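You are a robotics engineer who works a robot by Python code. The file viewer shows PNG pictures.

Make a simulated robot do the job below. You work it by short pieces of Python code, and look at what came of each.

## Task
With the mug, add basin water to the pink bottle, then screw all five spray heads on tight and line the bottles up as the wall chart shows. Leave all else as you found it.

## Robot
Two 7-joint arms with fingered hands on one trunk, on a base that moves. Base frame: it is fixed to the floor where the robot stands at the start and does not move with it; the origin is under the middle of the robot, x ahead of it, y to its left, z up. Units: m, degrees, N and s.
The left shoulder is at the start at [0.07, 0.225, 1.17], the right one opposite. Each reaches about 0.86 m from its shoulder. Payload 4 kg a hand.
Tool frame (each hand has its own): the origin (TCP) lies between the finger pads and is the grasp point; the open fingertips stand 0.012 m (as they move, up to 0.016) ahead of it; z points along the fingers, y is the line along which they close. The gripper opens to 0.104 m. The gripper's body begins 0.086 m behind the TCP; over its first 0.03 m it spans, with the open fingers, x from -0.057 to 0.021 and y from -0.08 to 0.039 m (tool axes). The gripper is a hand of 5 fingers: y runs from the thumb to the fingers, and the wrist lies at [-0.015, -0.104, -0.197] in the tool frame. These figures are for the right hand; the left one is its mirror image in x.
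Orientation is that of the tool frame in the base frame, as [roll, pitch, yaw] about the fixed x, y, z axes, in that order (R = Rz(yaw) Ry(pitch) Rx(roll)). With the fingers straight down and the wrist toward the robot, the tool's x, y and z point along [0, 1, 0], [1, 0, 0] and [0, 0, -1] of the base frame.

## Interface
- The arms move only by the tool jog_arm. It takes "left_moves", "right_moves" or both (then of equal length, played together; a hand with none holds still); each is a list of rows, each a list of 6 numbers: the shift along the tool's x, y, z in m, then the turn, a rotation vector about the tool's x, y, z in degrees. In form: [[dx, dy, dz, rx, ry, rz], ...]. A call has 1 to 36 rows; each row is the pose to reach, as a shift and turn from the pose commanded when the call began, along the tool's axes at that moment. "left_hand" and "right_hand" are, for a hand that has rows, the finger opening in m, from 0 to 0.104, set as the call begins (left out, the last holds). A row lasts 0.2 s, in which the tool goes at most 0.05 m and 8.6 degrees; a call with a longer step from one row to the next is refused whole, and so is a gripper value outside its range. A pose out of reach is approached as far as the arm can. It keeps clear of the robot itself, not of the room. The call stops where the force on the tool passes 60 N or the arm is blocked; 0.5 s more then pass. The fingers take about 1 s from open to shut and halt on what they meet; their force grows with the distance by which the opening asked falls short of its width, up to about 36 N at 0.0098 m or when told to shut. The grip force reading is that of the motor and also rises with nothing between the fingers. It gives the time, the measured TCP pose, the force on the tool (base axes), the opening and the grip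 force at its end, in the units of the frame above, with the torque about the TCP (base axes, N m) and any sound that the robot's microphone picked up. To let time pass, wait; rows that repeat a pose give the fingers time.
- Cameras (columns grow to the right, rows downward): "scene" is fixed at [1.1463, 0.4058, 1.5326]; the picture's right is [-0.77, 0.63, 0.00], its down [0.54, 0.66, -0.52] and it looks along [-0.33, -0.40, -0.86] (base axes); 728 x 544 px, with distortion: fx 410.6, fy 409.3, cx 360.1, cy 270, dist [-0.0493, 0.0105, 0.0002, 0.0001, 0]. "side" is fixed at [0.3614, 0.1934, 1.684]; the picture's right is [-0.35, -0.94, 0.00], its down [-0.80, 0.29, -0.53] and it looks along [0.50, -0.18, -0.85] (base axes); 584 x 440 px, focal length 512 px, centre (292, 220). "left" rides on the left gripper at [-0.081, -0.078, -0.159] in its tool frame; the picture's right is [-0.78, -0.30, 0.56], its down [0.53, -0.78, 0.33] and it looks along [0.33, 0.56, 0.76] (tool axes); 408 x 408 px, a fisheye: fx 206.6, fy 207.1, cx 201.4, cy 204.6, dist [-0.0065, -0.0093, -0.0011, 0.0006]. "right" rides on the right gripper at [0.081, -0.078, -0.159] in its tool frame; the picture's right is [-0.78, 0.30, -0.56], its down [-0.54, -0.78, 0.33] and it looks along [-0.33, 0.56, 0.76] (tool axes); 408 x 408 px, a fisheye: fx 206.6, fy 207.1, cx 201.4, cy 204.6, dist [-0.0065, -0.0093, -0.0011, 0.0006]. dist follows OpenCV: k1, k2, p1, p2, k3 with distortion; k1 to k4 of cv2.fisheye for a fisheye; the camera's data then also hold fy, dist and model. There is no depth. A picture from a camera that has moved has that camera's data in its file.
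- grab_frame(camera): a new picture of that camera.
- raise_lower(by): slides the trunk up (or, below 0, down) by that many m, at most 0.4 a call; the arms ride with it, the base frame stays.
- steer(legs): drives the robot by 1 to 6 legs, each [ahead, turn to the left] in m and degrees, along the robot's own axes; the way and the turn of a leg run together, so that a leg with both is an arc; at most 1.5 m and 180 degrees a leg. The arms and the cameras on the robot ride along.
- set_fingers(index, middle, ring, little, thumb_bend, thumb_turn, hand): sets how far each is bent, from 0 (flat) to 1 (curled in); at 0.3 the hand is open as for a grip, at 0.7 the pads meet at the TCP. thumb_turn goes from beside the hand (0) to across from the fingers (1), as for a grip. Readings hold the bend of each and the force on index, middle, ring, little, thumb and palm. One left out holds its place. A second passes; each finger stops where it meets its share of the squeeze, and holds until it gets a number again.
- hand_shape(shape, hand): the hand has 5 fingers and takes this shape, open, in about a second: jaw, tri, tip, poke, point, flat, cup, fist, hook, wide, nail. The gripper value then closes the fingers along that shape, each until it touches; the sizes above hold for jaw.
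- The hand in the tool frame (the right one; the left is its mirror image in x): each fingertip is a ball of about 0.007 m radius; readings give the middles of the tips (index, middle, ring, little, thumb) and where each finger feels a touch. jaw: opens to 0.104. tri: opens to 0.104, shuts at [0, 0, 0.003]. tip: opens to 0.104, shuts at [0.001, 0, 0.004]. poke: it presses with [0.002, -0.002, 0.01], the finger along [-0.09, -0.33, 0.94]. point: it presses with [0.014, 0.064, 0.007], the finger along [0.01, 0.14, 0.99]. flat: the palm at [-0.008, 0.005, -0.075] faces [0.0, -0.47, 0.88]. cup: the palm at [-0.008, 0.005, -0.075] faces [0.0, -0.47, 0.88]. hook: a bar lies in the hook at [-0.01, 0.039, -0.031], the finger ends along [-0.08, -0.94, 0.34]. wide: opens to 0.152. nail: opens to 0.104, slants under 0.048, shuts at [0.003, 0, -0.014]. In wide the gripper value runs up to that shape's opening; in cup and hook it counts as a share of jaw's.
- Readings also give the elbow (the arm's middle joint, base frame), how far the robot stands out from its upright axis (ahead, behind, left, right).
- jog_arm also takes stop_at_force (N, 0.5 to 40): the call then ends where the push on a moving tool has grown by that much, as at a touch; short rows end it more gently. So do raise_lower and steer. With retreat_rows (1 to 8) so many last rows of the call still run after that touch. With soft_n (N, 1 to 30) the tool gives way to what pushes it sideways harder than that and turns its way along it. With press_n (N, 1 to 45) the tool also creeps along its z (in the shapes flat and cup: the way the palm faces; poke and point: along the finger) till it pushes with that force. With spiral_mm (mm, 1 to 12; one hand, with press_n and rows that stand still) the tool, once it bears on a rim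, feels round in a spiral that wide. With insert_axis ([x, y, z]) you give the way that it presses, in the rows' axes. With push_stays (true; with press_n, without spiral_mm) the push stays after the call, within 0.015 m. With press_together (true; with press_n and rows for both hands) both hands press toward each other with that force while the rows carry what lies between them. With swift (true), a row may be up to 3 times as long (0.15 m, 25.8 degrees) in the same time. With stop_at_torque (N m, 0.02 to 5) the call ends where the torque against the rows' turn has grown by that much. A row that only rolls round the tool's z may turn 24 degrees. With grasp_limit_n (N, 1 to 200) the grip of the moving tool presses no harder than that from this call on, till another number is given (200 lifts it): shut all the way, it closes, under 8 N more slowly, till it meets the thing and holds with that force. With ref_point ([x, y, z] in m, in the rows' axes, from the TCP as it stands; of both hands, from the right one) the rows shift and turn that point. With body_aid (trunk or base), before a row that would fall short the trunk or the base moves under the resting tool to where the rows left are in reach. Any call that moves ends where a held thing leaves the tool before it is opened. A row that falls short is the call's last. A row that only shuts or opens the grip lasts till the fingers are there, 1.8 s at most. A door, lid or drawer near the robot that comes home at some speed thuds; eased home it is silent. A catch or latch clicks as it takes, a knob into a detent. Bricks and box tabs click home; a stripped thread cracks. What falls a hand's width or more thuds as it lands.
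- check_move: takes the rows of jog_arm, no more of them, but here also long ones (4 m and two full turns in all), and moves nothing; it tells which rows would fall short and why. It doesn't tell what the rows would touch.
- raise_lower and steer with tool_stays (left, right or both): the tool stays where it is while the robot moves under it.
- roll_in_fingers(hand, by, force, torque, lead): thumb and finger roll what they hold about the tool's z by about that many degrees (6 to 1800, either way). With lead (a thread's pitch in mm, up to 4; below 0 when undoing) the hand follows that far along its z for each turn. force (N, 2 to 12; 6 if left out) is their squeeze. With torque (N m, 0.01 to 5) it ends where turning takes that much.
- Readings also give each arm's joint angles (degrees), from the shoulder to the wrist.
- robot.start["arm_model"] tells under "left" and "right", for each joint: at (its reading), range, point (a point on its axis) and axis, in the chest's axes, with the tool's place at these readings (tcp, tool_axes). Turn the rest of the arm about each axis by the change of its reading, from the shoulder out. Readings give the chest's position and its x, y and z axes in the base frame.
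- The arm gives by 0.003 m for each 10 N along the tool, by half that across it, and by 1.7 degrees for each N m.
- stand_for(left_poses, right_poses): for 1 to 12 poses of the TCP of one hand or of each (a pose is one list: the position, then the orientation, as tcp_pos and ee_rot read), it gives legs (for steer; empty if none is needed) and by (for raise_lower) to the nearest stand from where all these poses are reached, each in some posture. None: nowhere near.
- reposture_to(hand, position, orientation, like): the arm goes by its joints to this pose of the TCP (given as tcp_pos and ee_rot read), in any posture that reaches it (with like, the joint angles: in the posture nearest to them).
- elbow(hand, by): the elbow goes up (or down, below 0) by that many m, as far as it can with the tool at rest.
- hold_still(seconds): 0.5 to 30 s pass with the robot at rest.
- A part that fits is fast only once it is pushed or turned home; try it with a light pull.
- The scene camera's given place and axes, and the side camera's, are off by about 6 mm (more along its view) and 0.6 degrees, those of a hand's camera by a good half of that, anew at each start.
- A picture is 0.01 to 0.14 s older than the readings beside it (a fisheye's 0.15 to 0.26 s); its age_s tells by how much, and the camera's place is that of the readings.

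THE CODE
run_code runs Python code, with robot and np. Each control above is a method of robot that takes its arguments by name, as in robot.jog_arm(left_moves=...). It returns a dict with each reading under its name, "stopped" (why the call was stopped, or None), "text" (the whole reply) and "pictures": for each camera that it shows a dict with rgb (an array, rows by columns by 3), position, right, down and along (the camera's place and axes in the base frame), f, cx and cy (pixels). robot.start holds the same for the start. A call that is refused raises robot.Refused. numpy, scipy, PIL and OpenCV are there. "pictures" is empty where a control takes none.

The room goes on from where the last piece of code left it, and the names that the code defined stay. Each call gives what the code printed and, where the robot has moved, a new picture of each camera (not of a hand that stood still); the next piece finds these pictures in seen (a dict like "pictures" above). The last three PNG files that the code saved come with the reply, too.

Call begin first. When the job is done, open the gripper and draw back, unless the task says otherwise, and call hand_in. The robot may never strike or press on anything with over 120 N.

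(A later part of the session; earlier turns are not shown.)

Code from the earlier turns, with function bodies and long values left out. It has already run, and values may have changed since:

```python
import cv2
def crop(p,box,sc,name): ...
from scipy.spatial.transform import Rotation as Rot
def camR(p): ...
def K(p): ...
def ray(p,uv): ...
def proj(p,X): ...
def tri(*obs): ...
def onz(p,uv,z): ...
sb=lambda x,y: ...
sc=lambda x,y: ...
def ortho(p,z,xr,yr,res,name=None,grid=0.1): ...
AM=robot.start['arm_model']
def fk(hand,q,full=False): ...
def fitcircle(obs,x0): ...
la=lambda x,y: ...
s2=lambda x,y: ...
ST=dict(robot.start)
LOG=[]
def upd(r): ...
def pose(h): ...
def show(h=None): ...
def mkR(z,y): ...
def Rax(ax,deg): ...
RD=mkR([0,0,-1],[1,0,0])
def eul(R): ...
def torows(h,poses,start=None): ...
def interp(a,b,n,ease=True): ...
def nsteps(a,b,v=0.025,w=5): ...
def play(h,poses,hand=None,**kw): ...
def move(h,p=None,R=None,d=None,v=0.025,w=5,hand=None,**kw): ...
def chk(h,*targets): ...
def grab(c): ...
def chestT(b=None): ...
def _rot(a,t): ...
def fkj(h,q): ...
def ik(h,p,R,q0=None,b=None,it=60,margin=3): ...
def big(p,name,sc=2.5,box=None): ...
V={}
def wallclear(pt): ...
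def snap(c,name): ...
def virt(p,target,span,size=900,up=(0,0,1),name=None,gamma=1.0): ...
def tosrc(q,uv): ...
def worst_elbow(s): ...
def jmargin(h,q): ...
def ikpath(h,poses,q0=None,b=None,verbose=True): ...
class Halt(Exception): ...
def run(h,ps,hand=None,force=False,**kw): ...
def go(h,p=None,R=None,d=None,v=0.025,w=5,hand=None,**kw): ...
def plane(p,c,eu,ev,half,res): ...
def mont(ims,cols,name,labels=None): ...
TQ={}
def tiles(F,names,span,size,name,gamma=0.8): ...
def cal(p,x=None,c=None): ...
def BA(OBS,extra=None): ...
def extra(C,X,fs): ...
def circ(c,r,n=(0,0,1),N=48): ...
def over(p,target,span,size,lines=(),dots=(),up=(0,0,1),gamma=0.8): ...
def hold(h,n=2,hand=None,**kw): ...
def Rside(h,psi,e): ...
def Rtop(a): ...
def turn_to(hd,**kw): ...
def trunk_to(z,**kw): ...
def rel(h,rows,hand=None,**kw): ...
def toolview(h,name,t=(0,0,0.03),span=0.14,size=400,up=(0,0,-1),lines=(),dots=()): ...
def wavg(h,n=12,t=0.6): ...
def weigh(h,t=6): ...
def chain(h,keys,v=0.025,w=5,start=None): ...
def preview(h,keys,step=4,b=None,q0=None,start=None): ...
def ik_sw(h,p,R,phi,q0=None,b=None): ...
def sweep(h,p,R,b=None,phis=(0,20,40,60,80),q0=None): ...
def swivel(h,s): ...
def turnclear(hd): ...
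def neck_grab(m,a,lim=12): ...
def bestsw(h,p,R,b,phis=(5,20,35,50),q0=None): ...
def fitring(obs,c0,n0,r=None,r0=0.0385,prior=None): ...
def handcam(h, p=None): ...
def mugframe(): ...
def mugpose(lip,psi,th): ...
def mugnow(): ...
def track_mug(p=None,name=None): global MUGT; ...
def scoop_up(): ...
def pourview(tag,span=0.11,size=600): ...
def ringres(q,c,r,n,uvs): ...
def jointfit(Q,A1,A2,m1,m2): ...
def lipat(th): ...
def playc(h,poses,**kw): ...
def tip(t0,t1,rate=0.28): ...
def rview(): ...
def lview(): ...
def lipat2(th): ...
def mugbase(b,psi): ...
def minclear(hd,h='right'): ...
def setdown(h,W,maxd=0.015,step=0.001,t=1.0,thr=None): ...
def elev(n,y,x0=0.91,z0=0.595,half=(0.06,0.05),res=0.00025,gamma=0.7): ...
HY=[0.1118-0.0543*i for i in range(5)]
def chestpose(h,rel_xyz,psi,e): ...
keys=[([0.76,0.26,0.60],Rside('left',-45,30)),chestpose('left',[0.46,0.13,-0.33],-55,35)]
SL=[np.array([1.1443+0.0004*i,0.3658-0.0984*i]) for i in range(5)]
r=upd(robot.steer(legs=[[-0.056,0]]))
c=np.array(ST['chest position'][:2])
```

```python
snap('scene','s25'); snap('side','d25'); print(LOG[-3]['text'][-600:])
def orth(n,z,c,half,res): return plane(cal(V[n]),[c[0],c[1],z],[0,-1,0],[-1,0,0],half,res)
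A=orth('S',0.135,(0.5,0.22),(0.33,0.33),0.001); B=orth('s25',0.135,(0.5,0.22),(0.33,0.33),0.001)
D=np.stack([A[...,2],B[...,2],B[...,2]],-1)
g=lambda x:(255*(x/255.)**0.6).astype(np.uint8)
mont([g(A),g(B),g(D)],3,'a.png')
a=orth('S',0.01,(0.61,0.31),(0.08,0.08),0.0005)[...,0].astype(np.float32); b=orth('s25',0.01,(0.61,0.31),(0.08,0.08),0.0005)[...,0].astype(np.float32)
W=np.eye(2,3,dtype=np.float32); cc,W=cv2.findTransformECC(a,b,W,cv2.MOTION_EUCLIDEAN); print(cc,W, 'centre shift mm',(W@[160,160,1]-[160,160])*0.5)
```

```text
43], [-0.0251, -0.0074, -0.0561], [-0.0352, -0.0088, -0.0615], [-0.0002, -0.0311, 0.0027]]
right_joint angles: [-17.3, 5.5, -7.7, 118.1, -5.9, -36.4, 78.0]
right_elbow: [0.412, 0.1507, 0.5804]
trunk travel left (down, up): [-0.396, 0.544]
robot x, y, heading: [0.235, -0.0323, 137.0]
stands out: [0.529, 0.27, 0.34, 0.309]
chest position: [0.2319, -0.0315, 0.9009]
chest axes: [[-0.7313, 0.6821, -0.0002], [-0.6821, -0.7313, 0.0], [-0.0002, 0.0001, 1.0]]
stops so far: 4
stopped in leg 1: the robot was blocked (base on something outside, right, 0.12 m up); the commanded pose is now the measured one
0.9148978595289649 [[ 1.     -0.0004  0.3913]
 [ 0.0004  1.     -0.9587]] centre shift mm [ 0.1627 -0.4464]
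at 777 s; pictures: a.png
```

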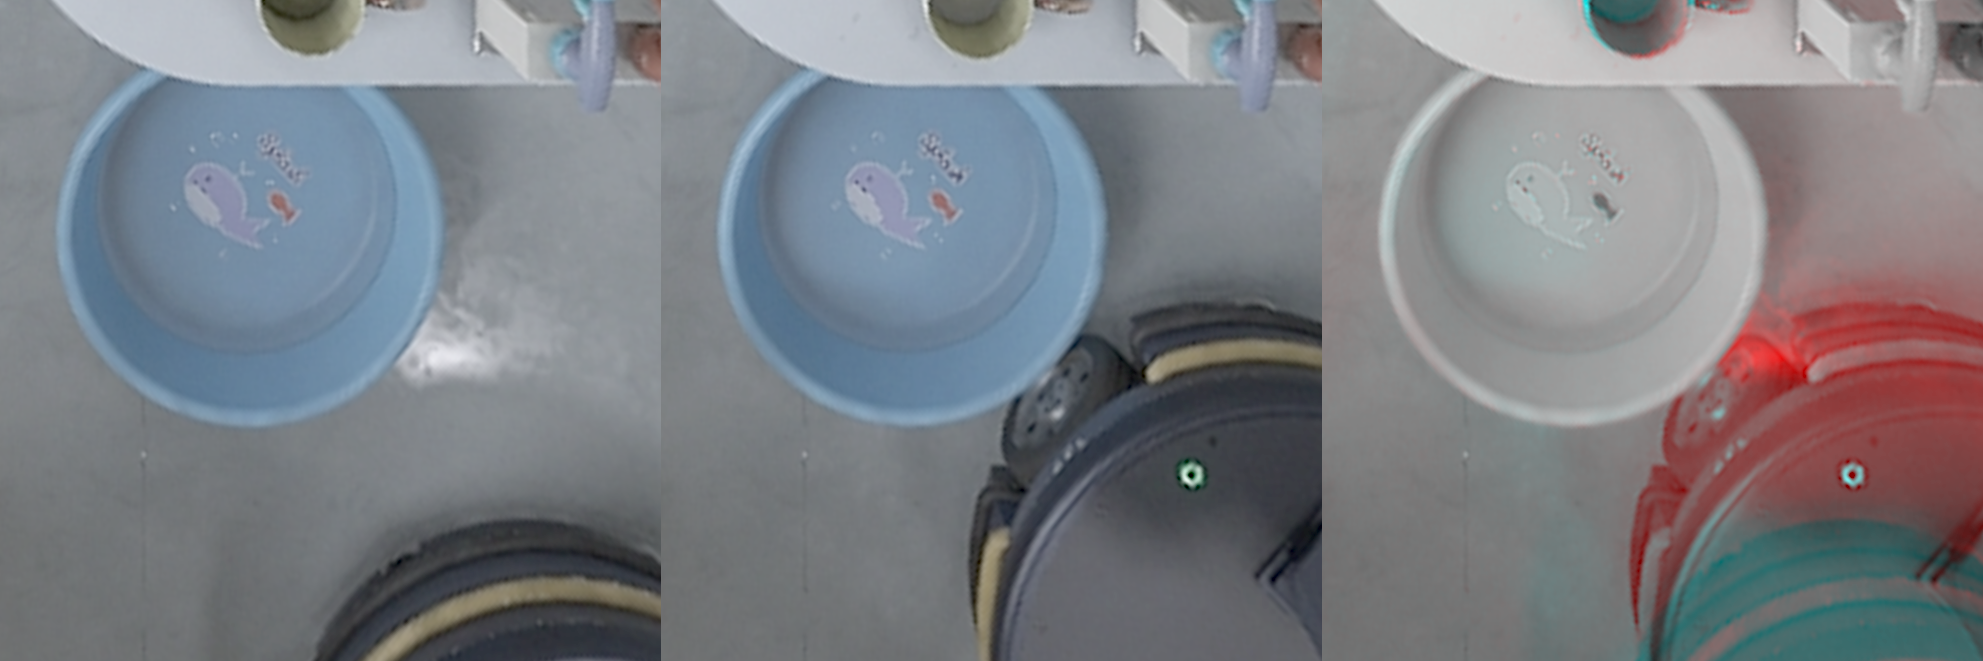

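```python
def drive(d):
    r=upd(robot.steer(legs=[[float(d),0]]))
    c=np.array(ST['chest position'][:2]); print('at',c,ST['robot x, y, heading'][2],'basin %.3f corner %.3f'%(np.linalg.norm(c-[0.593,0.298]),np.linalg.norm(c-[0.367,-0.315])),r['stopped'])
    if r['stopped']: raise Halt(r['stopped'])
drive(0.06); turn_to(104); drive(-0.055); print(minclear(56)); 
assert minclear(56)>0.1
turn_to(56); drive(0.03); show()
```

```text
at [0.1896 0.0098] 137.0 basin 0.496 corner 0.370 None
at [ 0.2015 -0.0414] 104.7 basin 0.518 corner 0.320 None
0.12501279089254835
at [ 0.22   -0.0159] 55.8 basin 0.488 corner 0.333 None
left pos [0.3703, 0.4364, 0.5682] rot [-179.7, 55.0, -179.1] F [-0.5, 0.2, -0.1] M [0.03, 0.02, 0.01] w 0.098 gf 0.2 
   q [-18.6, 10.3, -8.8, 129.6, 5.3, -46.7, 69.3] elbow [-0.0169, 0.1278, 0.589] ff [0.0, 0.1, 0.0, 0.1, 0.1, 0.0]
right pos [0.6226, 0.3024, 0.5197] rot [179.6, -56.6, 102.0] F [-0.6, 0.4, -0.5] M [-0.03, 0.02, 0.04] w 0.0461 gf 0.1 
   q [-17.5, 5.5, -7.6, 118.0, -5.8, -36.3, 77.9] elbow [0.4235, -0.1655, 0.5825] ff [0.1, 0.1, 0.0, 0.1, 0.0, 0.1]
t 784.8 base [0.22, -0.0186, 55.8] chest [0.22, -0.0159, 0.902] out [0.528, 0.27, 0.34, 0.309] stopped None
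at 785 s; pictures: scene, right, left, side
```

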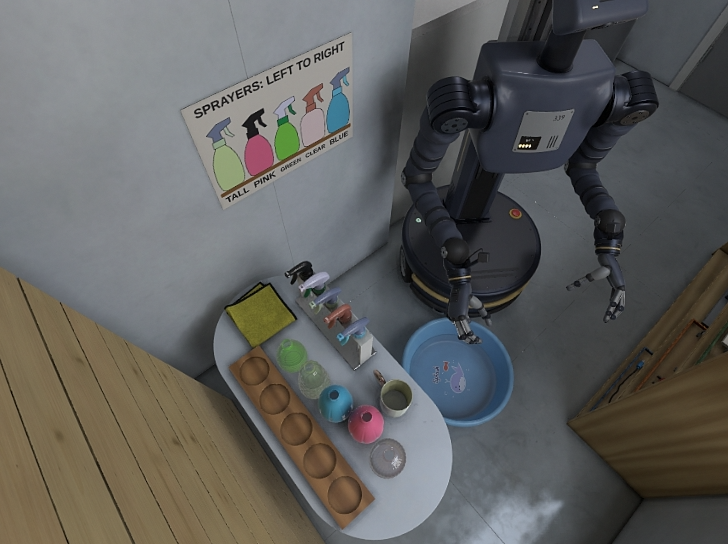

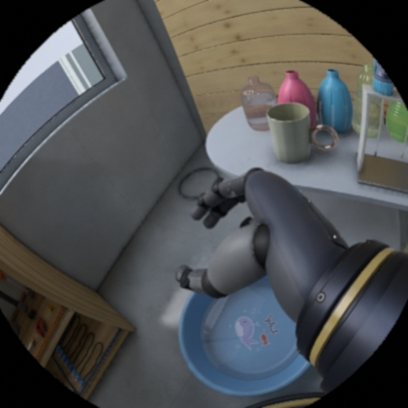

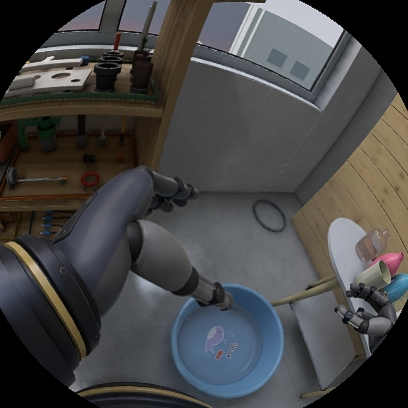

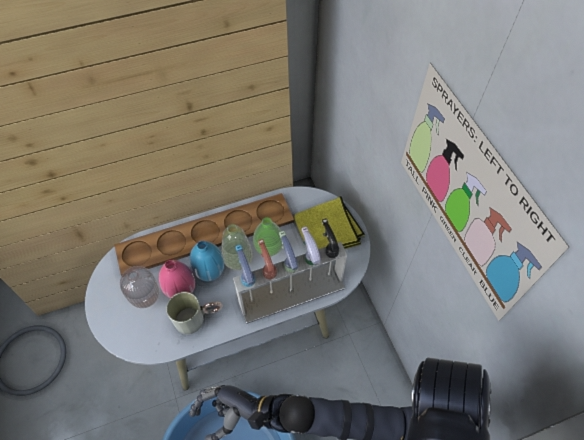

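```python
turn_to(98); drive(-0.039); print(minclear(57))
assert minclear(57)>0.1
turn_to(57); drive(0.024); show()
BOT={'blue':[1.0317,0.1906,0.5531],'pink':[1.003,0.281,0.555],'clear':[1.0165,0.371,0.532],'tall':[1.039,0.1065,0.574],'green':[1.046,0.012,0.549]}
snap('scene','s26'); snap('side','d26')
tl=[]
for k,m in BOT.items():
    for n in('s26','d26','r4','r5','l23'):
        q=over(n,m,0.05,200,[circ(m,0.0125)],up=(0.5,0,1),gamma=0.8); TQ[k,n]=q; tl.append(q['img'])
mont(tl,5,'a.png')
```

```text
at [ 0.2251 -0.0558] 97.6 basin 0.510 corner 0.295 None
0.11834067344993204
at [ 0.2401 -0.0322] 57.3 basin 0.483 corner 0.310 None
left pos [0.3772, 0.4221, 0.5676] rot [-179.4, 54.9, -177.4] F [0.6, 0.0, 0.7] M [-0.03, -0.03, -0.02] w 0.098 gf 0.0 
   q [-18.7, 10.2, -8.8, 129.5, 5.4, -46.6, 69.2] elbow [-0.007, 0.1051, 0.5859] ff [0.1, 0.0, 0.0, 0.0, 0.0, 0.1]
right pos [0.634, 0.2954, 0.5183] rot [180.0, -56.6, 103.0] F [0.4, 0.6, 0.2] M [-0.01, -0.02, 0.02] w 0.0461 gf 0.0 
   q [-17.4, 5.5, -7.5, 118.0, -5.7, -36.3, 77.8] elbow [0.4445, -0.182, 0.5795] ff [0.0, 0.1, 0.0, 0.0, 0.0, 0.0]
t 791.3 base [0.2358, -0.0312, 57.3] chest [0.2401, -0.0322, 0.9012] out [0.53, 0.27, 0.339, 0.308] stopped None
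at 791 s; pictures: scene, right, left, side, a.png
```

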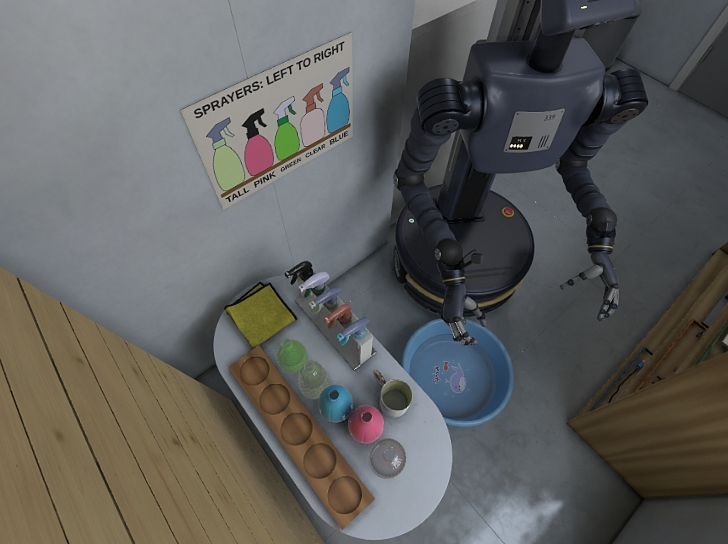

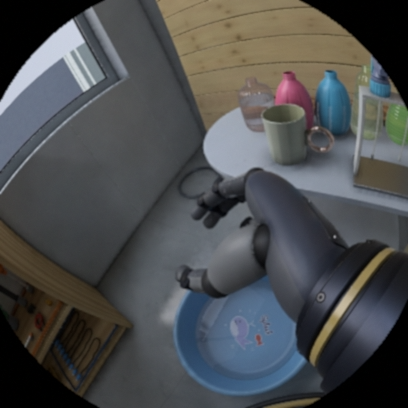

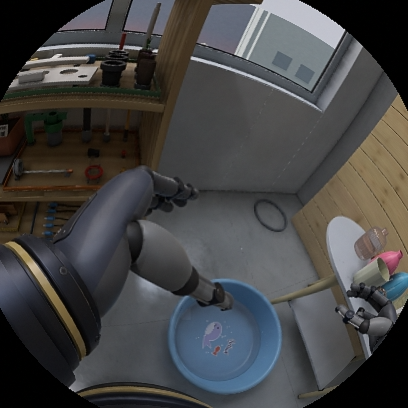

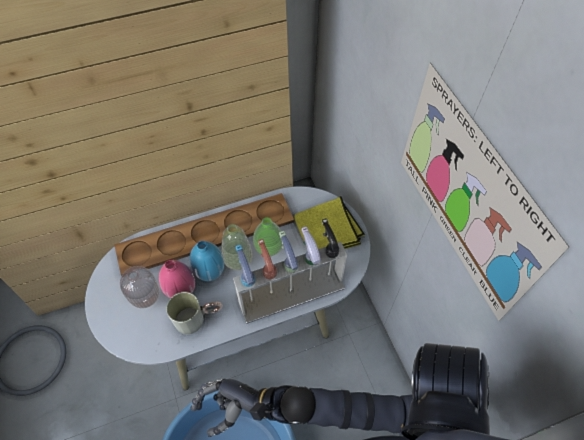

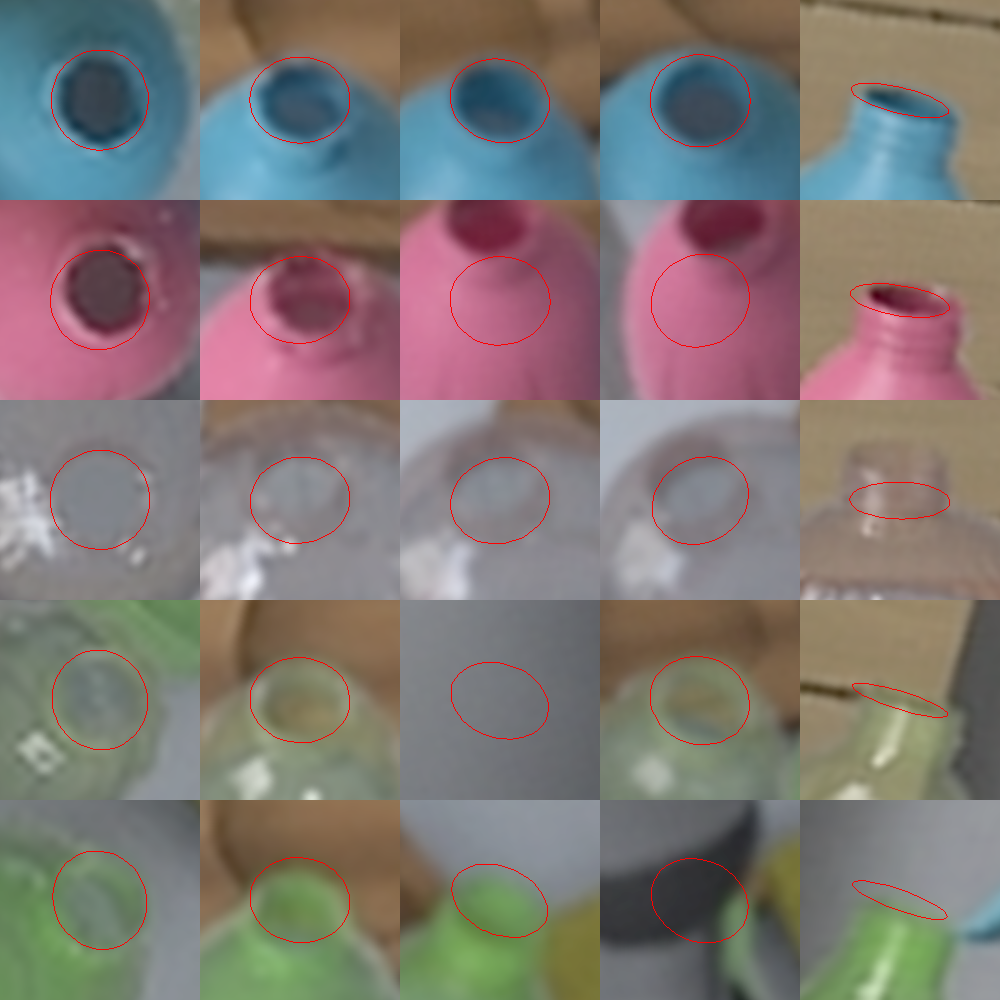

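```python
print(ST.keys())
show('left');show('right')
```

```text
dict_keys(['stopped', 'text', 't', 'left_tcp_pos', 'left_ee_rot', 'left_force', 'left_moment', 'left_gripper_width', 'left_finger_force', 'left_shape', 'left_bend', 'left_finger forces', 'left_fingertips', 'left_joint angles', 'left_elbow', 'right_tcp_pos', 'right_ee_rot', 'right_force', 'right_moment', 'right_gripper_width', 'right_finger_force', 'right_shape', 'right_bend', 'right_finger forces', 'right_fingertips', 'right_joint angles', 'right_elbow', 'trunk travel left (down, up)', 'robot x, y, heading', 'stands out', 'chest position', 'chest axes', 'pictures', 'arm_model', 'right hand out of reach, approached as far as the arm can', "left joints allow a turn about the tool's z of", "right joints allow a turn about the tool's z of", 'stops so far', 'stopped in leg 1', 'the right forearm leant on something, up to 18 N', 'taken', 'the right forearm leant on something, up to 32 N', 'stopped in row 4 (right hand)', 'the right forearm leant on something, up to 7 N', 'the right forearm leant on something, up to 22 N', 'stopped (right hand)', 'left_mean force', 'right_mean force', 'right_touch', 'stopped in row 5 (right hand)', 'left_touch', 'stopped in row 9 (left hand)'])
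left pos [0.3772, 0.4221, 0.5676] rot [-179.4, 54.9, -177.4] F [0.6, 0.0, 0.7] M [-0.03, -0.03, -0.02] w 0.098 gf 0.0 
   q [-18.7, 10.2, -8.8, 129.5, 5.4, -46.6, 69.2] elbow [-0.007, 0.1051, 0.5859] ff [0.1, 0.0, 0.0, 0.0, 0.0, 0.1]
t 791.3 base [0.2358, -0.0312, 57.3] chest [0.2401, -0.0322, 0.9012] out [0.53, 0.27, 0.339, 0.308] stopped None
right pos [0.634, 0.2954, 0.5183] rot [180.0, -56.6, 103.0] F [0.4, 0.6, 0.2] M [-0.01, -0.02, 0.02] w 0.0461 gf 0.0 
   q [-17.4, 5.5, -7.5, 118.0, -5.7, -36.3, 77.8] elbow [0.4445, -0.182, 0.5795] ff [0.0, 0.1, 0.0, 0.0, 0.0, 0.0]
t 791.3 base [0.2358, -0.0312, 57.3] chest [0.2401, -0.0322, 0.9012] out [0.53, 0.27, 0.339, 0.308] stopped None
at 791 s; pictures: none, as the robot has not moved
```

```python
snap('scene','sc0'); snap('side','sd0'); snap('right','r0')
big(V['sc0'],'a.png',2.0); big(V['sd0'],'b.png',2.2); big(V['r0'],'c.png',2.2)
```

```text
at 791 s; pictures: a.png, b.png, c.png
```

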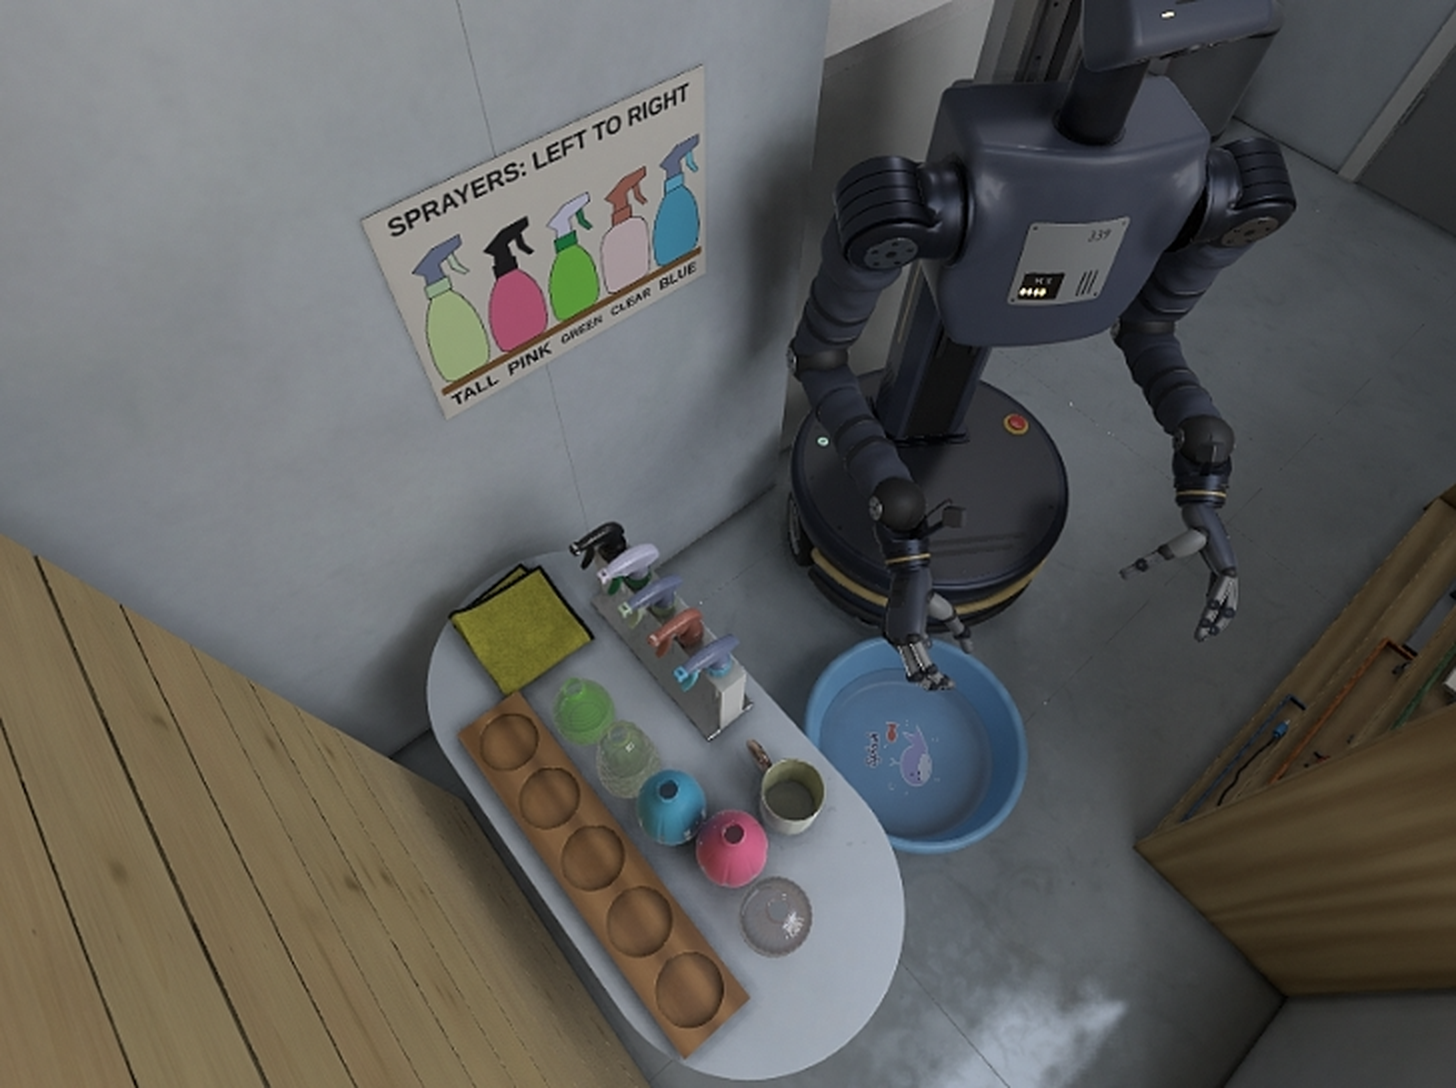

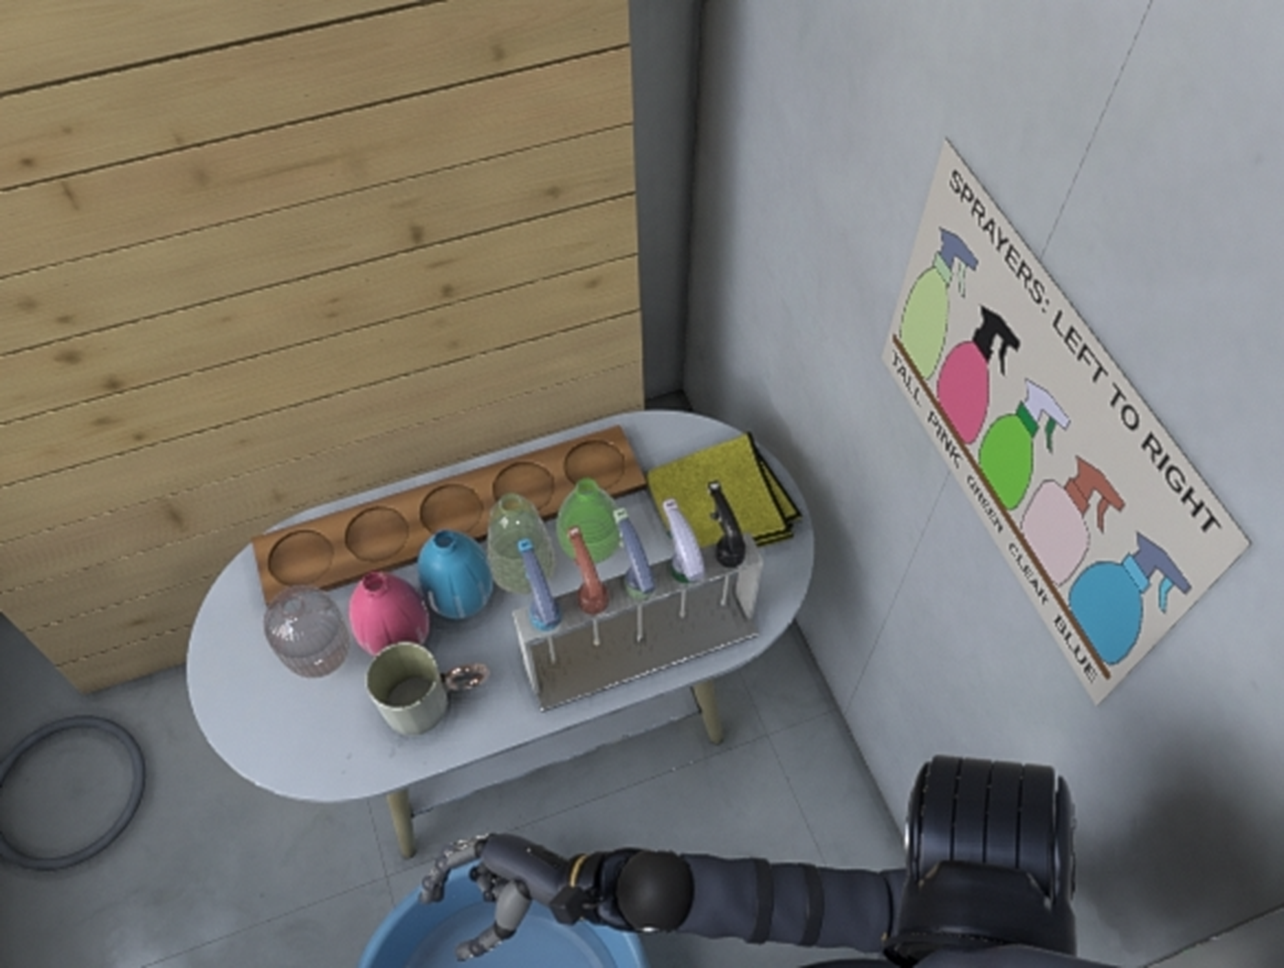

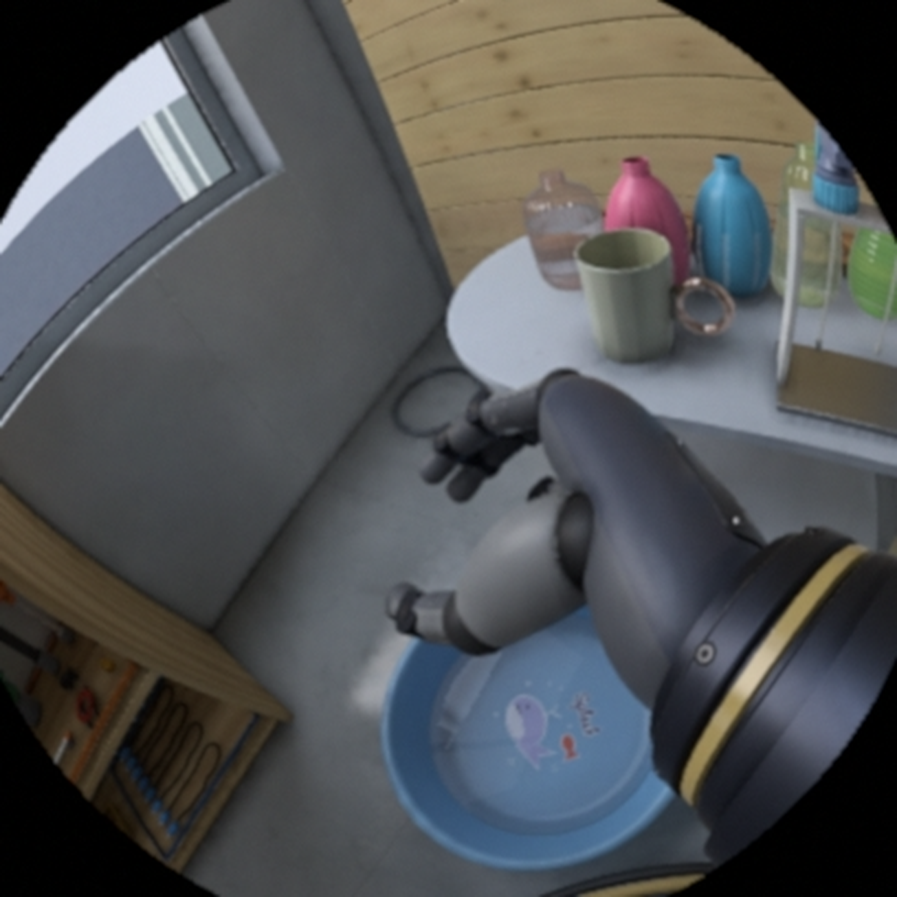

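```python
BOT.update(blue=np.array([1.0317,0.1906,0.553]),pink=np.array([1.004,0.279,0.555]),clear=np.array([1.0165,0.371,0.542]),tall=np.array([1.039,0.1065,0.573]),green=np.array([1.046,0.012,0.545]))
def yawrange(p,b,a0=20,q0=None,sw=15):
    s0=ik_sw('right',p,Rtop(a0),sw,q0 or [30,50,-50,60,0,-50,60],b)
    if s0['err']>0.002: return None
    out=[]
    for sg in(1,-1):
        s=s0; a=a0; wc=wallclear(s['elbow'])
        while abs(a-a0)<200:
            s2=ik('right',p,Rtop(a+sg*5),s['q'],b)
            if s2['err']>0.001 or jmargin('right',s2['q'])<10 or wallclear(s2['elbow'])<0.09: break
            s=s2;a+=sg*5
        out.append((a,np.round(s['q']).astype(int).tolist(),round(wallclear(s['elbow']),2)))
    return out
for hd in (60,75,90):
  for tz in (0.85,0.95,1.05):
    b=(0.24,-0.032,hd,tz); print('hd',hd,'tz',tz)
    for n in ('blue','clear','green'):
        print('   ',n,yawrange(BOT[n]+[0,0,0.038],b))
```

```text
hd 60 tz 0.85
    blue [(105, [64, 44, 4, 27, 51, -93, -82], np.float64(0.31)), (-50, [57, 23, 8, 50, -33, -104, 76], np.float64(0.4))]
    clear [(70, [71, 27, -1, 22, 31, -64, -39], np.float64(0.41)), (-10, [77, 15, -11, 14, -19, -72, 63], np.float64(0.47))]
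    green [(20, [197, 141, -139, 87, 19, -88, -1], np.float64(0.2)), (20, [197, 141, -139, 87, 19, -88, -1], np.float64(0.2))]
hd 60 tz 0.95
    blue [(100, [62, 42, 5, 13, 51, -79, -88], np.float64(0.32)), (-60, [61, 21, 15, 26, -40, -92, 95], np.float64(0.42))]
    clear [(55, [65, 23, 1, 16, 24, -48, -24], np.float64(0.42)), (10, [64, 17, -8, 19, -11, -55, 45], np.float64(0.44))]
    green [(105, [50, 56, 14, 13, 55, -90, -106], np.float64(0.23)), (-100, [60, 33, 38, 21, -52, -101, 114], np.float64(0.35))]
hd 60 tz 1.05
    blue [(80, [49, 38, 10, 16, 54, -60, -76], np.float64(0.31)), (-45, [57, 21, 15, 13, -41, -70, 93], np.float64(0.41))]
    clear None
    green [(80, [28, 47, 29, 26, 58, -71, -87], np.float64(0.21)), (-80, [50, 29, 43, 20, -55, -82, 104], np.float64(0.34))]
hd 75 tz 0.85
    blue [(20, [198, 140, -139, 86, 11, -89, 10], np.float64(0.33)), (20, [198, 140, -139, 86, 11, -89, 10], np.float64(0.33))]
    clear [(95, [69, 47, 8, 15, 42, -77, -70], np.float64(0.44)), (-35, [67, 30, 6, 27, -31, -90, 79], np.float64(0.52))]
    green [(20, [178, 139, -110, 90, -156, 90, 173], np.float64(0.24)), (20, [178, 139, -110, 90, -156, 90, 173], np.float64(0.24))]
hd 75 tz 0.95
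    blue [(110, [46, 66, -40, 18, 115, -79, -97], np.float64(0.33)), (-85, [61, 47, -35, 16, 22, -100, 122], np.float64(0.44))]
    clear [(80, [51, 43, 14, 25, 43, -64, -57], np.float64(0.43)), (-25, [59, 28, 9, 23, -30, -75, 76], np.float64(0.5))]
    green [(20, [177, 147, -111, 83, 22, -75, -10], np.float64(0.24)), (20, [177, 147, -111, 83, 22, -75, -10], np.float64(0.24))]
hd 75 tz 1.05
    blue [(90, [30, 51, 29, 19, 60, -69, -87], np.float64(0.34)), (-65, [50, 34, 40, 18, -50, -80, 103], np.float64(0.45))]
    clear [(55, [46, 37, 16, 18, 32, -40, -33], np.float64(0.44)), (0, [51, 30, 9, 17, -21, -49, 59], np.float64(0.48))]
    green [(20, [178, 151, -113, 70, 22, -60, -15], np.float64(0.25)), (20, [178, 151, -113, 70, 22, -60, -15], np.float64(0.25))]
hd 90 tz 0.85
    blue [(20, [-8, 125, -70, 88, -64, 1, 232], np.float64(0.39)), (20, [-8, 125, -70, 88, -64, 1, 232], np.float64(0.39))]
    clear [(20, [202, 135, -140, 71, 4, -83, 19], np.float64(0.46)), (20, [202, 135, -140, 71, 4, -83, 19], np.float64(0.46))]
    green [(20, [160, 141, -82, 85, -152, 89, 167], np.float64(0.27)), (20, [160, 141, -82, 85, -152, 89, 167], np.float64(0.27))]
hd 90 tz 0.95
    blue [(20, [177, 146, -110, 82, 13, -75, 3], np.float64(0.35)), (20, [177, 146, -110, 82, 13, -75, 3], np.float64(0.35))]
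    clear [(90, [32, 58, 35, 23, 52, -71, -72], np.float64(0.46)), (-45, [53, 43, 29, 21, -39, -83, 89], np.float64(0.52))]
    green [(20, [163, 148, -86, 78, -153, 75, 162], np.float64(0.28)), (20, [163, 148, -86, 78, -153, 75, 162], np.float64(0.28))]
hd 90 tz 1.05
    blue [(20, [178, 150, -112, 69, 13, -59, 1], np.float64(0.35)), (20, [178, 150, -112, 69, 13, -59, 1], np.float64(0.35))]
    clear [(70, [28, 51, 38, 18, 48, -50, -60], np.float64(0.46)), (-25, [44, 41, 31, 15, -36, -61, 80], np.float64(0.53))]
    green [(20, [64, 95, -161, 65, -70, -22, 232], np.float64(0.33)), (20, [64, 95, -161, 65, -70, -22, 232], np.float64(0.33))]
at 791 s; pictures: none, as the robot has not moved
```

```python
from scipy.optimize import least_squares
def ikb(h,p,R,b,phi=15,q0=None,wsw=0.0005,margin=5):
    C=chestT(b); pl=C[:3,:3].T@(np.array(p)-C[:3,3]); Rl=C[:3,:3].T@R; rg=np.array(AM[h]['range']); lo=rg[:,0]+margin;hi=rg[:,1]-margin
    W=lambda x:C[:3,:3]@x+C[:3,3]
    def mk(q):
        pp,RR,pts,ax=fkj(h,q); e=np.r_[pl-pp,0.2*Rot.from_matrix(Rl@RR.T).as_rotvec()]
        return e,dict(q=q,err=float(np.linalg.norm(e)),elbow=W(pts[3]),wrist=W(pts[5]),sh=W(pts[1]))
    def f(q):
        e,s=mk(q); return np.r_[e,wsw*0.1*(swivel(h,s)-phi)]
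    q0=np.clip(np.array(q0 if q0 is not None else [40,40,0,45,0,-60,20],float),lo+.1,hi-.1)
    r=least_squares(f,q0,bounds=(lo,hi),max_nfev=60,x_scale=30); s=mk(r.x)[1]; s['jm']=jmargin(h,s['q']); s['wc']=worst_elbow(s); s['sw']=swivel(h,s); return s
def fmt(s): return 'err %.4f q %s sw %d el %s wall %.2f'%(s['err'],np.round(s['q']).astype(int).tolist(),s['sw'],np.round(s['elbow'],2).tolist(),wallclear(s['elbow']))
def yawrange(p,b,a0=20,sw=15):
    s0=ikb('right',p,Rtop(a0),b,sw)
    if s0['err']>0.002: return None
    out=[]
    for sg in(1,-1):
        s=s0; a=a0
        while abs(a-a0)<200:
            s2=ik('right',p,Rtop(a+sg*5),s['q'],b)
            if s2['err']>0.001 or jmargin('right',s2['q'])<10 or wallclear(s2['elbow'])<0.09: break
            s=s2;a+=sg*5
        out.append((a,np.round(s['q']).astype(int).tolist(),float(round(wallclear(s['elbow']),2))))
    return out
for hd in (70,80,90):
  for tz in (0.88,0.94,1.0):
    b=(0.24,-0.032,hd,tz); print('hd',hd,'tz',tz)
    for n in ('blue','pink','clear','tall','green'):
        print('   ',n,yawrange(BOT[n]+[0,0,0.038],b))
```

```text
hd 70 tz 0.88
    blue [(115, [58, 55, 10, 20, 53, -96, -96], 0.34), (-50, [44, 30, 23, 60, -35, -104, 72], 0.42)]
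    pink [(115, [64, 48, 5, 20, 51, -92, -90], 0.39), (-70, [73, 27, 15, 14, -42, -101, 107], 0.49)]
    clear [(85, [65, 39, 7, 21, 41, -70, -59], 0.43), (-25, [67, 25, 1, 25, -27, -82, 74], 0.5)]
    tall [(120, [52, 63, 11, 21, 58, -105, -104], 0.3), (-40, [31, 35, 33, 78, -26, -104, 55], 0.35)]
    green [(115, [33, 69, 25, 21, 64, -104, -108], 0.24), (-60, [27, 35, 44, 75, -34, -105, 63], 0.33)]
hd 70 tz 0.94
    blue [(110, [55, 54, 12, 13, 54, -87, -98], 0.34), (-80, [64, 33, 28, 17, -47, -98, 110], 0.45)]
    pink [(110, [60, 46, 7, 15, 53, -83, -91], 0.39), (-60, [61, 25, 18, 25, -41, -95, 99], 0.48)]
    clear [(75, [56, 37, 9, 25, 40, -61, -49], 0.42), (-20, [65, 24, 2, 17, -27, -71, 74], 0.49)]
    tall [(115, [45, 60, 17, 19, 58, -97, -104], 0.3), (-70, [42, 31, 36, 56, -44, -104, 82], 0.4)]
    green [(105, [20, 63, 37, 24, 63, -95, -102], 0.23), (-95, [43, 37, 50, 44, -51, -105, 98], 0.38)]
hd 70 tz 1.0
    blue [(100, [46, 51, 17, 14, 56, -77, -93], 0.34), (-70, [57, 31, 31, 17, -47, -88, 105], 0.45)]
    pink [(100, [51, 44, 10, 17, 55, -73, -85], 0.38), (-50, [55, 23, 20, 26, -41, -85, 94], 0.47)]
    clear [(65, [55, 35, 10, 17, 36, -48, -44], 0.43), (-5, [57, 25, 3, 20, -22, -59, 62], 0.47)]
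    tall [(105, [35, 57, 25, 21, 60, -87, -99], 0.29), (-90, [54, 35, 42, 24, -52, -98, 110], 0.42)]
    green [(95, [17, 59, 42, 22, 62, -85, -99], 0.23), (-100, [48, 41, 56, 23, -56, -95, 112], 0.37)]
hd 80 tz 0.88
    blue [(120, [46, 67, 18, 17, 59, -100, -104], 0.36), (-45, [31, 37, 38, 70, -31, -104, 64], 0.42)]
    pink [(120, [49, 59, 15, 25, 57, -97, -94], 0.4), (-45, [42, 33, 27, 62, -35, -105, 72], 0.48)]
    clear [(95, [57, 52, 15, 21, 46, -78, -71], 0.45), (-40, [63, 34, 13, 27, -34, -90, 83], 0.53)]
    tall [(115, [10, 70, 46, 31, 68, -105, -98], 0.29), (-40, [17, 40, 49, 82, -23, -105, 53], 0.36)]
    green [(110, [-10, 71, 68, 23, 66, -104, -106], 0.25), (-60, [14, 40, 61, 77, -31, -104, 61], 0.35)]
hd 80 tz 0.94
    blue [(110, [28, 62, 32, 24, 62, -91, -96], 0.35), (-90, [57, 43, 41, 20, -49, -102, 113], 0.48)]
    pink [(115, [44, 57, 18, 21, 58, -89, -94], 0.4), (-75, [60, 36, 31, 22, -46, -100, 108], 0.51)]
    clear [(90, [55, 50, 17, 14, 46, -68, -72], 0.45), (-35, [59, 33, 15, 22, -34, -80, 83], 0.53)]
    tall [(115, [17, 69, 40, 21, 65, -98, -106], 0.31), (-70, [30, 37, 50, 62, -42, -105, 78], 0.42)]
    green [(105, [-5, 69, 64, 16, 64, -95, -109], 0.26), (-95, [31, 44, 65, 48, -50, -104, 94], 0.4)]
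hd 80 tz 1.0
    blue [(100, [22, 58, 37, 24, 62, -81, -92], 0.34), (-80, [51, 41, 45, 20, -51, -92, 109], 0.47)]
    pink [(105, [36, 54, 23, 22, 60, -78, -90], 0.39), (-65, [53, 34, 34, 23, -46, -90, 103], 0.51)]
    clear [(75, [42, 45, 21, 24, 45, -57, -56], 0.44), (-25, [55, 33, 16, 18, -33, -68, 79], 0.52)]
    tall [(105, [11, 63, 47, 21, 64, -89, -102], 0.3), (-100, [49, 47, 56, 20, -54, -99, 116], 0.44)]
    green [(90, [-9, 59, 70, 25, 63, -85, -97], 0.25), (-105, [38, 51, 71, 22, -57, -95, 113], 0.39)]
hd 90 tz 0.88
    blue [(115, [0, 72, 60, 24, 66, -100, -99], 0.37), (-45, [17, 42, 55, 74, -28, -104, 61], 0.44)]
    pink [(125, [35, 71, 25, 17, 62, -99, -103], 0.43), (-40, [27, 40, 43, 71, -30, -104, 64], 0.48)]
    clear [(100, [44, 64, 27, 20, 51, -82, -78], 0.47), (-55, [64, 46, 22, 17, -40, -93, 94], 0.52)]
    tall [(105, [-24, 65, 89, 37, 63, -104, -91], 0.31), (-45, [5, 44, 67, 81, -22, -105, 54], 0.38)]
    green [(100, [-40, 64, 105, 24, 63, -101, -102], 0.27), (-70, [4, 45, 79, 71, -33, -105, 66], 0.38)]
hd 90 tz 0.94
    blue [(110, [2, 68, 58, 20, 64, -92, -101], 0.37), (-95, [46, 54, 54, 22, -48, -103, 113], 0.5)]
    pink [(115, [18, 65, 40, 25, 64, -91, -95], 0.41), (-85, [54, 48, 43, 21, -48, -103, 113], 0.54)]
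    clear [(90, [30, 58, 36, 27, 52, -73, -70], 0.46), (-45, [52, 43, 29, 25, -38, -85, 87], 0.52)]
    tall [(110, [-19, 69, 79, 19, 65, -98, -106], 0.33), (-75, [20, 44, 66, 61, -41, -105, 80], 0.44)]
    green [(95, [-35, 63, 99, 17, 63, -92, -104], 0.28), (-115, [22, 64, 85, 21, -50, -103, 116], 0.41)]
hd 90 tz 1.0
    blue [(100, [0, 63, 60, 19, 64, -82, -97], 0.37), (-85, [40, 50, 60, 22, -51, -93, 109], 0.49)]
    pink [(105, [13, 59, 44, 25, 64, -81, -91], 0.41), (-75, [48, 44, 48, 21, -49, -93, 109], 0.53)]
    clear [(80, [26, 54, 38, 25, 51, -62, -64], 0.45), (-35, [46, 41, 32, 23, -37, -74, 83], 0.53)]
    tall [(100, [-16, 63, 77, 20, 64, -88, -101], 0.32), (-105, [37, 61, 71, 12, -53, -97, 120], 0.45)]
    green [(85, [-29, 60, 95, 14, 63, -82, -102], 0.28), (-105, [20, 59, 90, 19, -55, -92, 112], 0.41)]
at 791 s; pictures: none, as the robot has not moved
```

```python
b=lambda tz,hd=80:(0.24,-0.032,hd,tz)
print(HY)
for y in HY:
  for a in (90,-90):
    for tz,z in ((1.0,0.6165),(1.1,0.6165),(1.2,0.78)):
        print(y,a,tz,z,fmt(ikb('right',[0.892,y,z],Rtop(a),b(tz),20)))
print('board')
for i in range(5):
  for hd in (80,90):
    for tz in (0.82,0.88):
        print(i,hd,tz,fmt(ikb('right',[SL[i][0],SL[i][1],0.61],Rtop(15),b(tz,hd),15)))
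```

```text
[0.1118, 0.057499999999999996, 0.0031999999999999945, -0.05109999999999999, -0.10540000000000001]
0.1118 90 1.0 0.6165 err 0.0001 q [142, 142, -123, 92, 80, -72, -53] sw 58 el [0.66, -0.18, 0.8] wall 0.14
0.1118 90 1.1 0.6165 err 0.0000 q [-9, 22, 67, 79, 52, -86, -75] sw 20 el [0.6, -0.06, 0.8] wall 0.26
0.1118 90 1.2 0.78 err 0.0001 q [-13, 25, 66, 88, 57, -91, -66] sw 24 el [0.62, -0.09, 0.91] wall 0.23
0.1118 -90 1.0 0.6165 err 0.0000 q [32, 11, 64, 86, -65, -110, 86] sw -26 el [0.58, 0.16, 0.73] wall 0.48
0.1118 -90 1.1 0.6165 err 0.0000 q [16, 17, 51, 72, -38, -110, 109] sw -3 el [0.6, 0.08, 0.8] wall 0.40
0.1118 -90 1.2 0.78 err 0.0000 q [27, 12, 62, 82, -57, -110, 93] sw -20 el [0.58, 0.13, 0.92] wall 0.45
0.057499999999999996 90 1.0 0.6165 err 0.0000 q [-13, 25, 77, 92, 57, -102, -69] sw 20 el [0.62, -0.09, 0.72] wall 0.23
0.057499999999999996 90 1.1 0.6165 err 0.0001 q [-14, 22, 71, 78, 57, -87, -79] sw 24 el [0.6, -0.09, 0.81] wall 0.23
0.057499999999999996 90 1.2 0.78 err 0.0000 q [-13, 23, 76, 88, 55, -98, -73] sw 20 el [0.61, -0.09, 0.91] wall 0.23
0.057499999999999996 -90 1.0 0.6165 err 0.0000 q [26, 12, 68, 92, -61, -110, 80] sw -21 el [0.58, 0.13, 0.72] wall 0.45
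0.057499999999999996 -90 1.1 0.6165 err 0.0000 q [9, 17, 55, 79, -34, -110, 105] sw 2 el [0.59, 0.04, 0.79] wall 0.36
0.057499999999999996 -90 1.2 0.78 err 0.0000 q [21, 12, 65, 88, -53, -110, 88] sw -15 el [0.58, 0.1, 0.9] wall 0.42
0.0031999999999999945 90 1.0 0.6165 err 0.0000 q [-16, 24, 85, 90, 58, -105, -75] sw 20 el [0.61, -0.11, 0.72] wall 0.21
0.0031999999999999945 90 1.1 0.6165 err 0.0002 q [-20, 22, 76, 76, 62, -88, -84] sw 30 el [0.6, -0.12, 0.82] wall 0.20
0.0031999999999999945 90 1.2 0.78 err 0.0000 q [-15, 23, 83, 86, 56, -101, -79] sw 20 el [0.6, -0.1, 0.91] wall 0.22
0.0031999999999999945 -90 1.0 0.6165 err 0.0000 q [20, 13, 72, 96, -56, -110, 76] sw -16 el [0.59, 0.09, 0.7] wall 0.41
0.0031999999999999945 -90 1.1 0.6165 err 0.0000 q [0, 18, 57, 83, -27, -110, 104] sw 11 el [0.59, -0.01, 0.79] wall 0.31
0.0031999999999999945 -90 1.2 0.78 err 0.0000 q [14, 13, 69, 92, -48, -110, 84] sw -9 el [0.58, 0.06, 0.89] wall 0.38
-0.05109999999999999 90 1.0 0.6165 err 0.0000 q [-19, 25, 92, 86, 59, -109, -81] sw 20 el [0.61, -0.12, 0.73] wall 0.20
-0.05109999999999999 90 1.1 0.6165 err 0.0000 q [-17, 22, 88, 72, 54, -97, -94] sw 20 el [0.6, -0.11, 0.81] wall 0.21
-0.05109999999999999 90 1.2 0.78 err 0.0000 q [-18, 23, 90, 82, 57, -105, -86] sw 20 el [0.6, -0.12, 0.92] wall 0.20
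-0.05109999999999999 -90 1.0 0.6165 err 0.0000 q [13, 15, 76, 99, -50, -110, 73] sw -10 el [0.59, 0.05, 0.7] wall 0.37
-0.05109999999999999 -90 1.1 0.6165 err 0.0000 q [-8, 18, 60, 85, -20, -109, 103] sw 19 el [0.59, -0.06, 0.79] wall 0.26
-0.05109999999999999 -90 1.2 0.78 err 0.0000 q [6, 15, 72, 95, -41, -110, 82] sw -1 el [0.58, 0.02, 0.89] wall 0.34
-0.10540000000000001 90 1.0 0.6165 err 0.0000 q [-24, 26, 97, 80, 61, -110, -87] sw 22 el [0.61, -0.15, 0.74] wall 0.17
-0.10540000000000001 90 1.1 0.6165 err 0.0000 q [-19, 24, 95, 66, 53, -100, -101] sw 20 el [0.61, -0.13, 0.82] wall 0.19
-0.10540000000000001 90 1.2 0.78 err 0.0000 q [-21, 25, 97, 76, 57, -108, -93] sw 20 el [0.61, -0.14, 0.93] wall 0.18
-0.10540000000000001 -90 1.0 0.6165 err 0.0000 q [5, 17, 80, 100, -42, -110, 72] sw -2 el [0.59, 0.01, 0.69] wall 0.33
-0.10540000000000001 -90 1.1 0.6165 err 0.0000 q [-11, 17, 68, 86, -21, -104, 97] sw 19 el [0.58, -0.07, 0.79] wall 0.25
-0.10540000000000001 -90 1.2 0.78 err 0.0000 q [-3, 16, 75, 95, -32, -110, 83] sw 8 el [0.58, -0.03, 0.89] wall 0.29
board
0 80 0.82 err 0.0136 q [83, 52, -34, 7, 27, -54, 21] sw 14 el [0.76, 0.16, 0.81] wall 0.48
0 80 0.88 err 0.0168 q [76, 53, -57, 7, 52, -47, 25] sw 14 el [0.76, 0.16, 0.84] wall 0.48
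0 90 0.82 err 0.0055 q [79, 64, -6, 8, 7, -55, 15] sw 12 el [0.76, 0.18, 0.81] wall 0.50
0 90 0.88 err 0.0086 q [67, 63, 10, 8, 1, -49, 16] sw 7 el [0.76, 0.18, 0.84] wall 0.50
1 80 0.82 err 0.0000 q [52, 58, 17, 38, 8, -72, 12] sw 14 el [0.78, 0.09, 0.73] wall 0.41
1 80 0.88 err 0.0000 q [46, 55, 22, 35, 8, -65, 12] sw 14 el [0.77, 0.09, 0.77] wall 0.41
1 90 0.82 err 0.0000 q [30, 66, 42, 42, 11, -73, 9] sw 14 el [0.77, 0.11, 0.72] wall 0.43
1 90 0.88 err 0.0000 q [25, 62, 46, 39, 10, -66, 9] sw 14 el [0.76, 0.11, 0.76] wall 0.43
2 80 0.82 err 0.0000 q [28, 60, 41, 54, 13, -79, 5] sw 14 el [0.78, 0.03, 0.69] wall 0.35
2 80 0.88 err 0.0000 q [24, 56, 45, 52, 13, -72, 5] sw 14 el [0.76, 0.03, 0.73] wall 0.35
2 90 0.82 err 0.0000 q [3, 64, 70, 53, 16, -78, 1] sw 14 el [0.77, 0.05, 0.69] wall 0.37
2 90 0.88 err 0.0000 q [2, 59, 70, 51, 15, -72, 1] sw 14 el [0.76, 0.05, 0.73] wall 0.37
3 80 0.82 err 0.0000 q [9, 61, 63, 59, 19, -81, -3] sw 14 el [0.77, -0.02, 0.68] wall 0.30
3 80 0.88 err 0.0000 q [7, 56, 64, 58, 18, -75, -4] sw 14 el [0.76, -0.02, 0.71] wall 0.30
3 90 0.82 err 0.0000 q [-16, 61, 91, 56, 22, -80, -7] sw 14 el [0.76, -0.0, 0.69] wall 0.32
3 90 0.88 err 0.0000 q [-13, 57, 88, 54, 21, -73, -8] sw 14 el [0.75, 0.0, 0.72] wall 0.32
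4 80 0.82 err 0.0000 q [-8, 61, 83, 58, 25, -81, -12] sw 14 el [0.77, -0.07, 0.68] wall 0.25
4 80 0.88 err 0.0000 q [-7, 56, 81, 56, 25, -75, -13] sw 14 el [0.75, -0.07, 0.72] wall 0.25
4 90 0.82 err 0.0000 q [-32, 60, 110, 52, 27, -79, -17] sw 14 el [0.76, -0.05, 0.7] wall 0.27
4 90 0.88 err 0.0000 q [-27, 56, 105, 49, 27, -73, -19] sw 14 el [0.75, -0.04, 0.73] wall 0.28
at 791 s; pictures: none, as the robot has not moved
```

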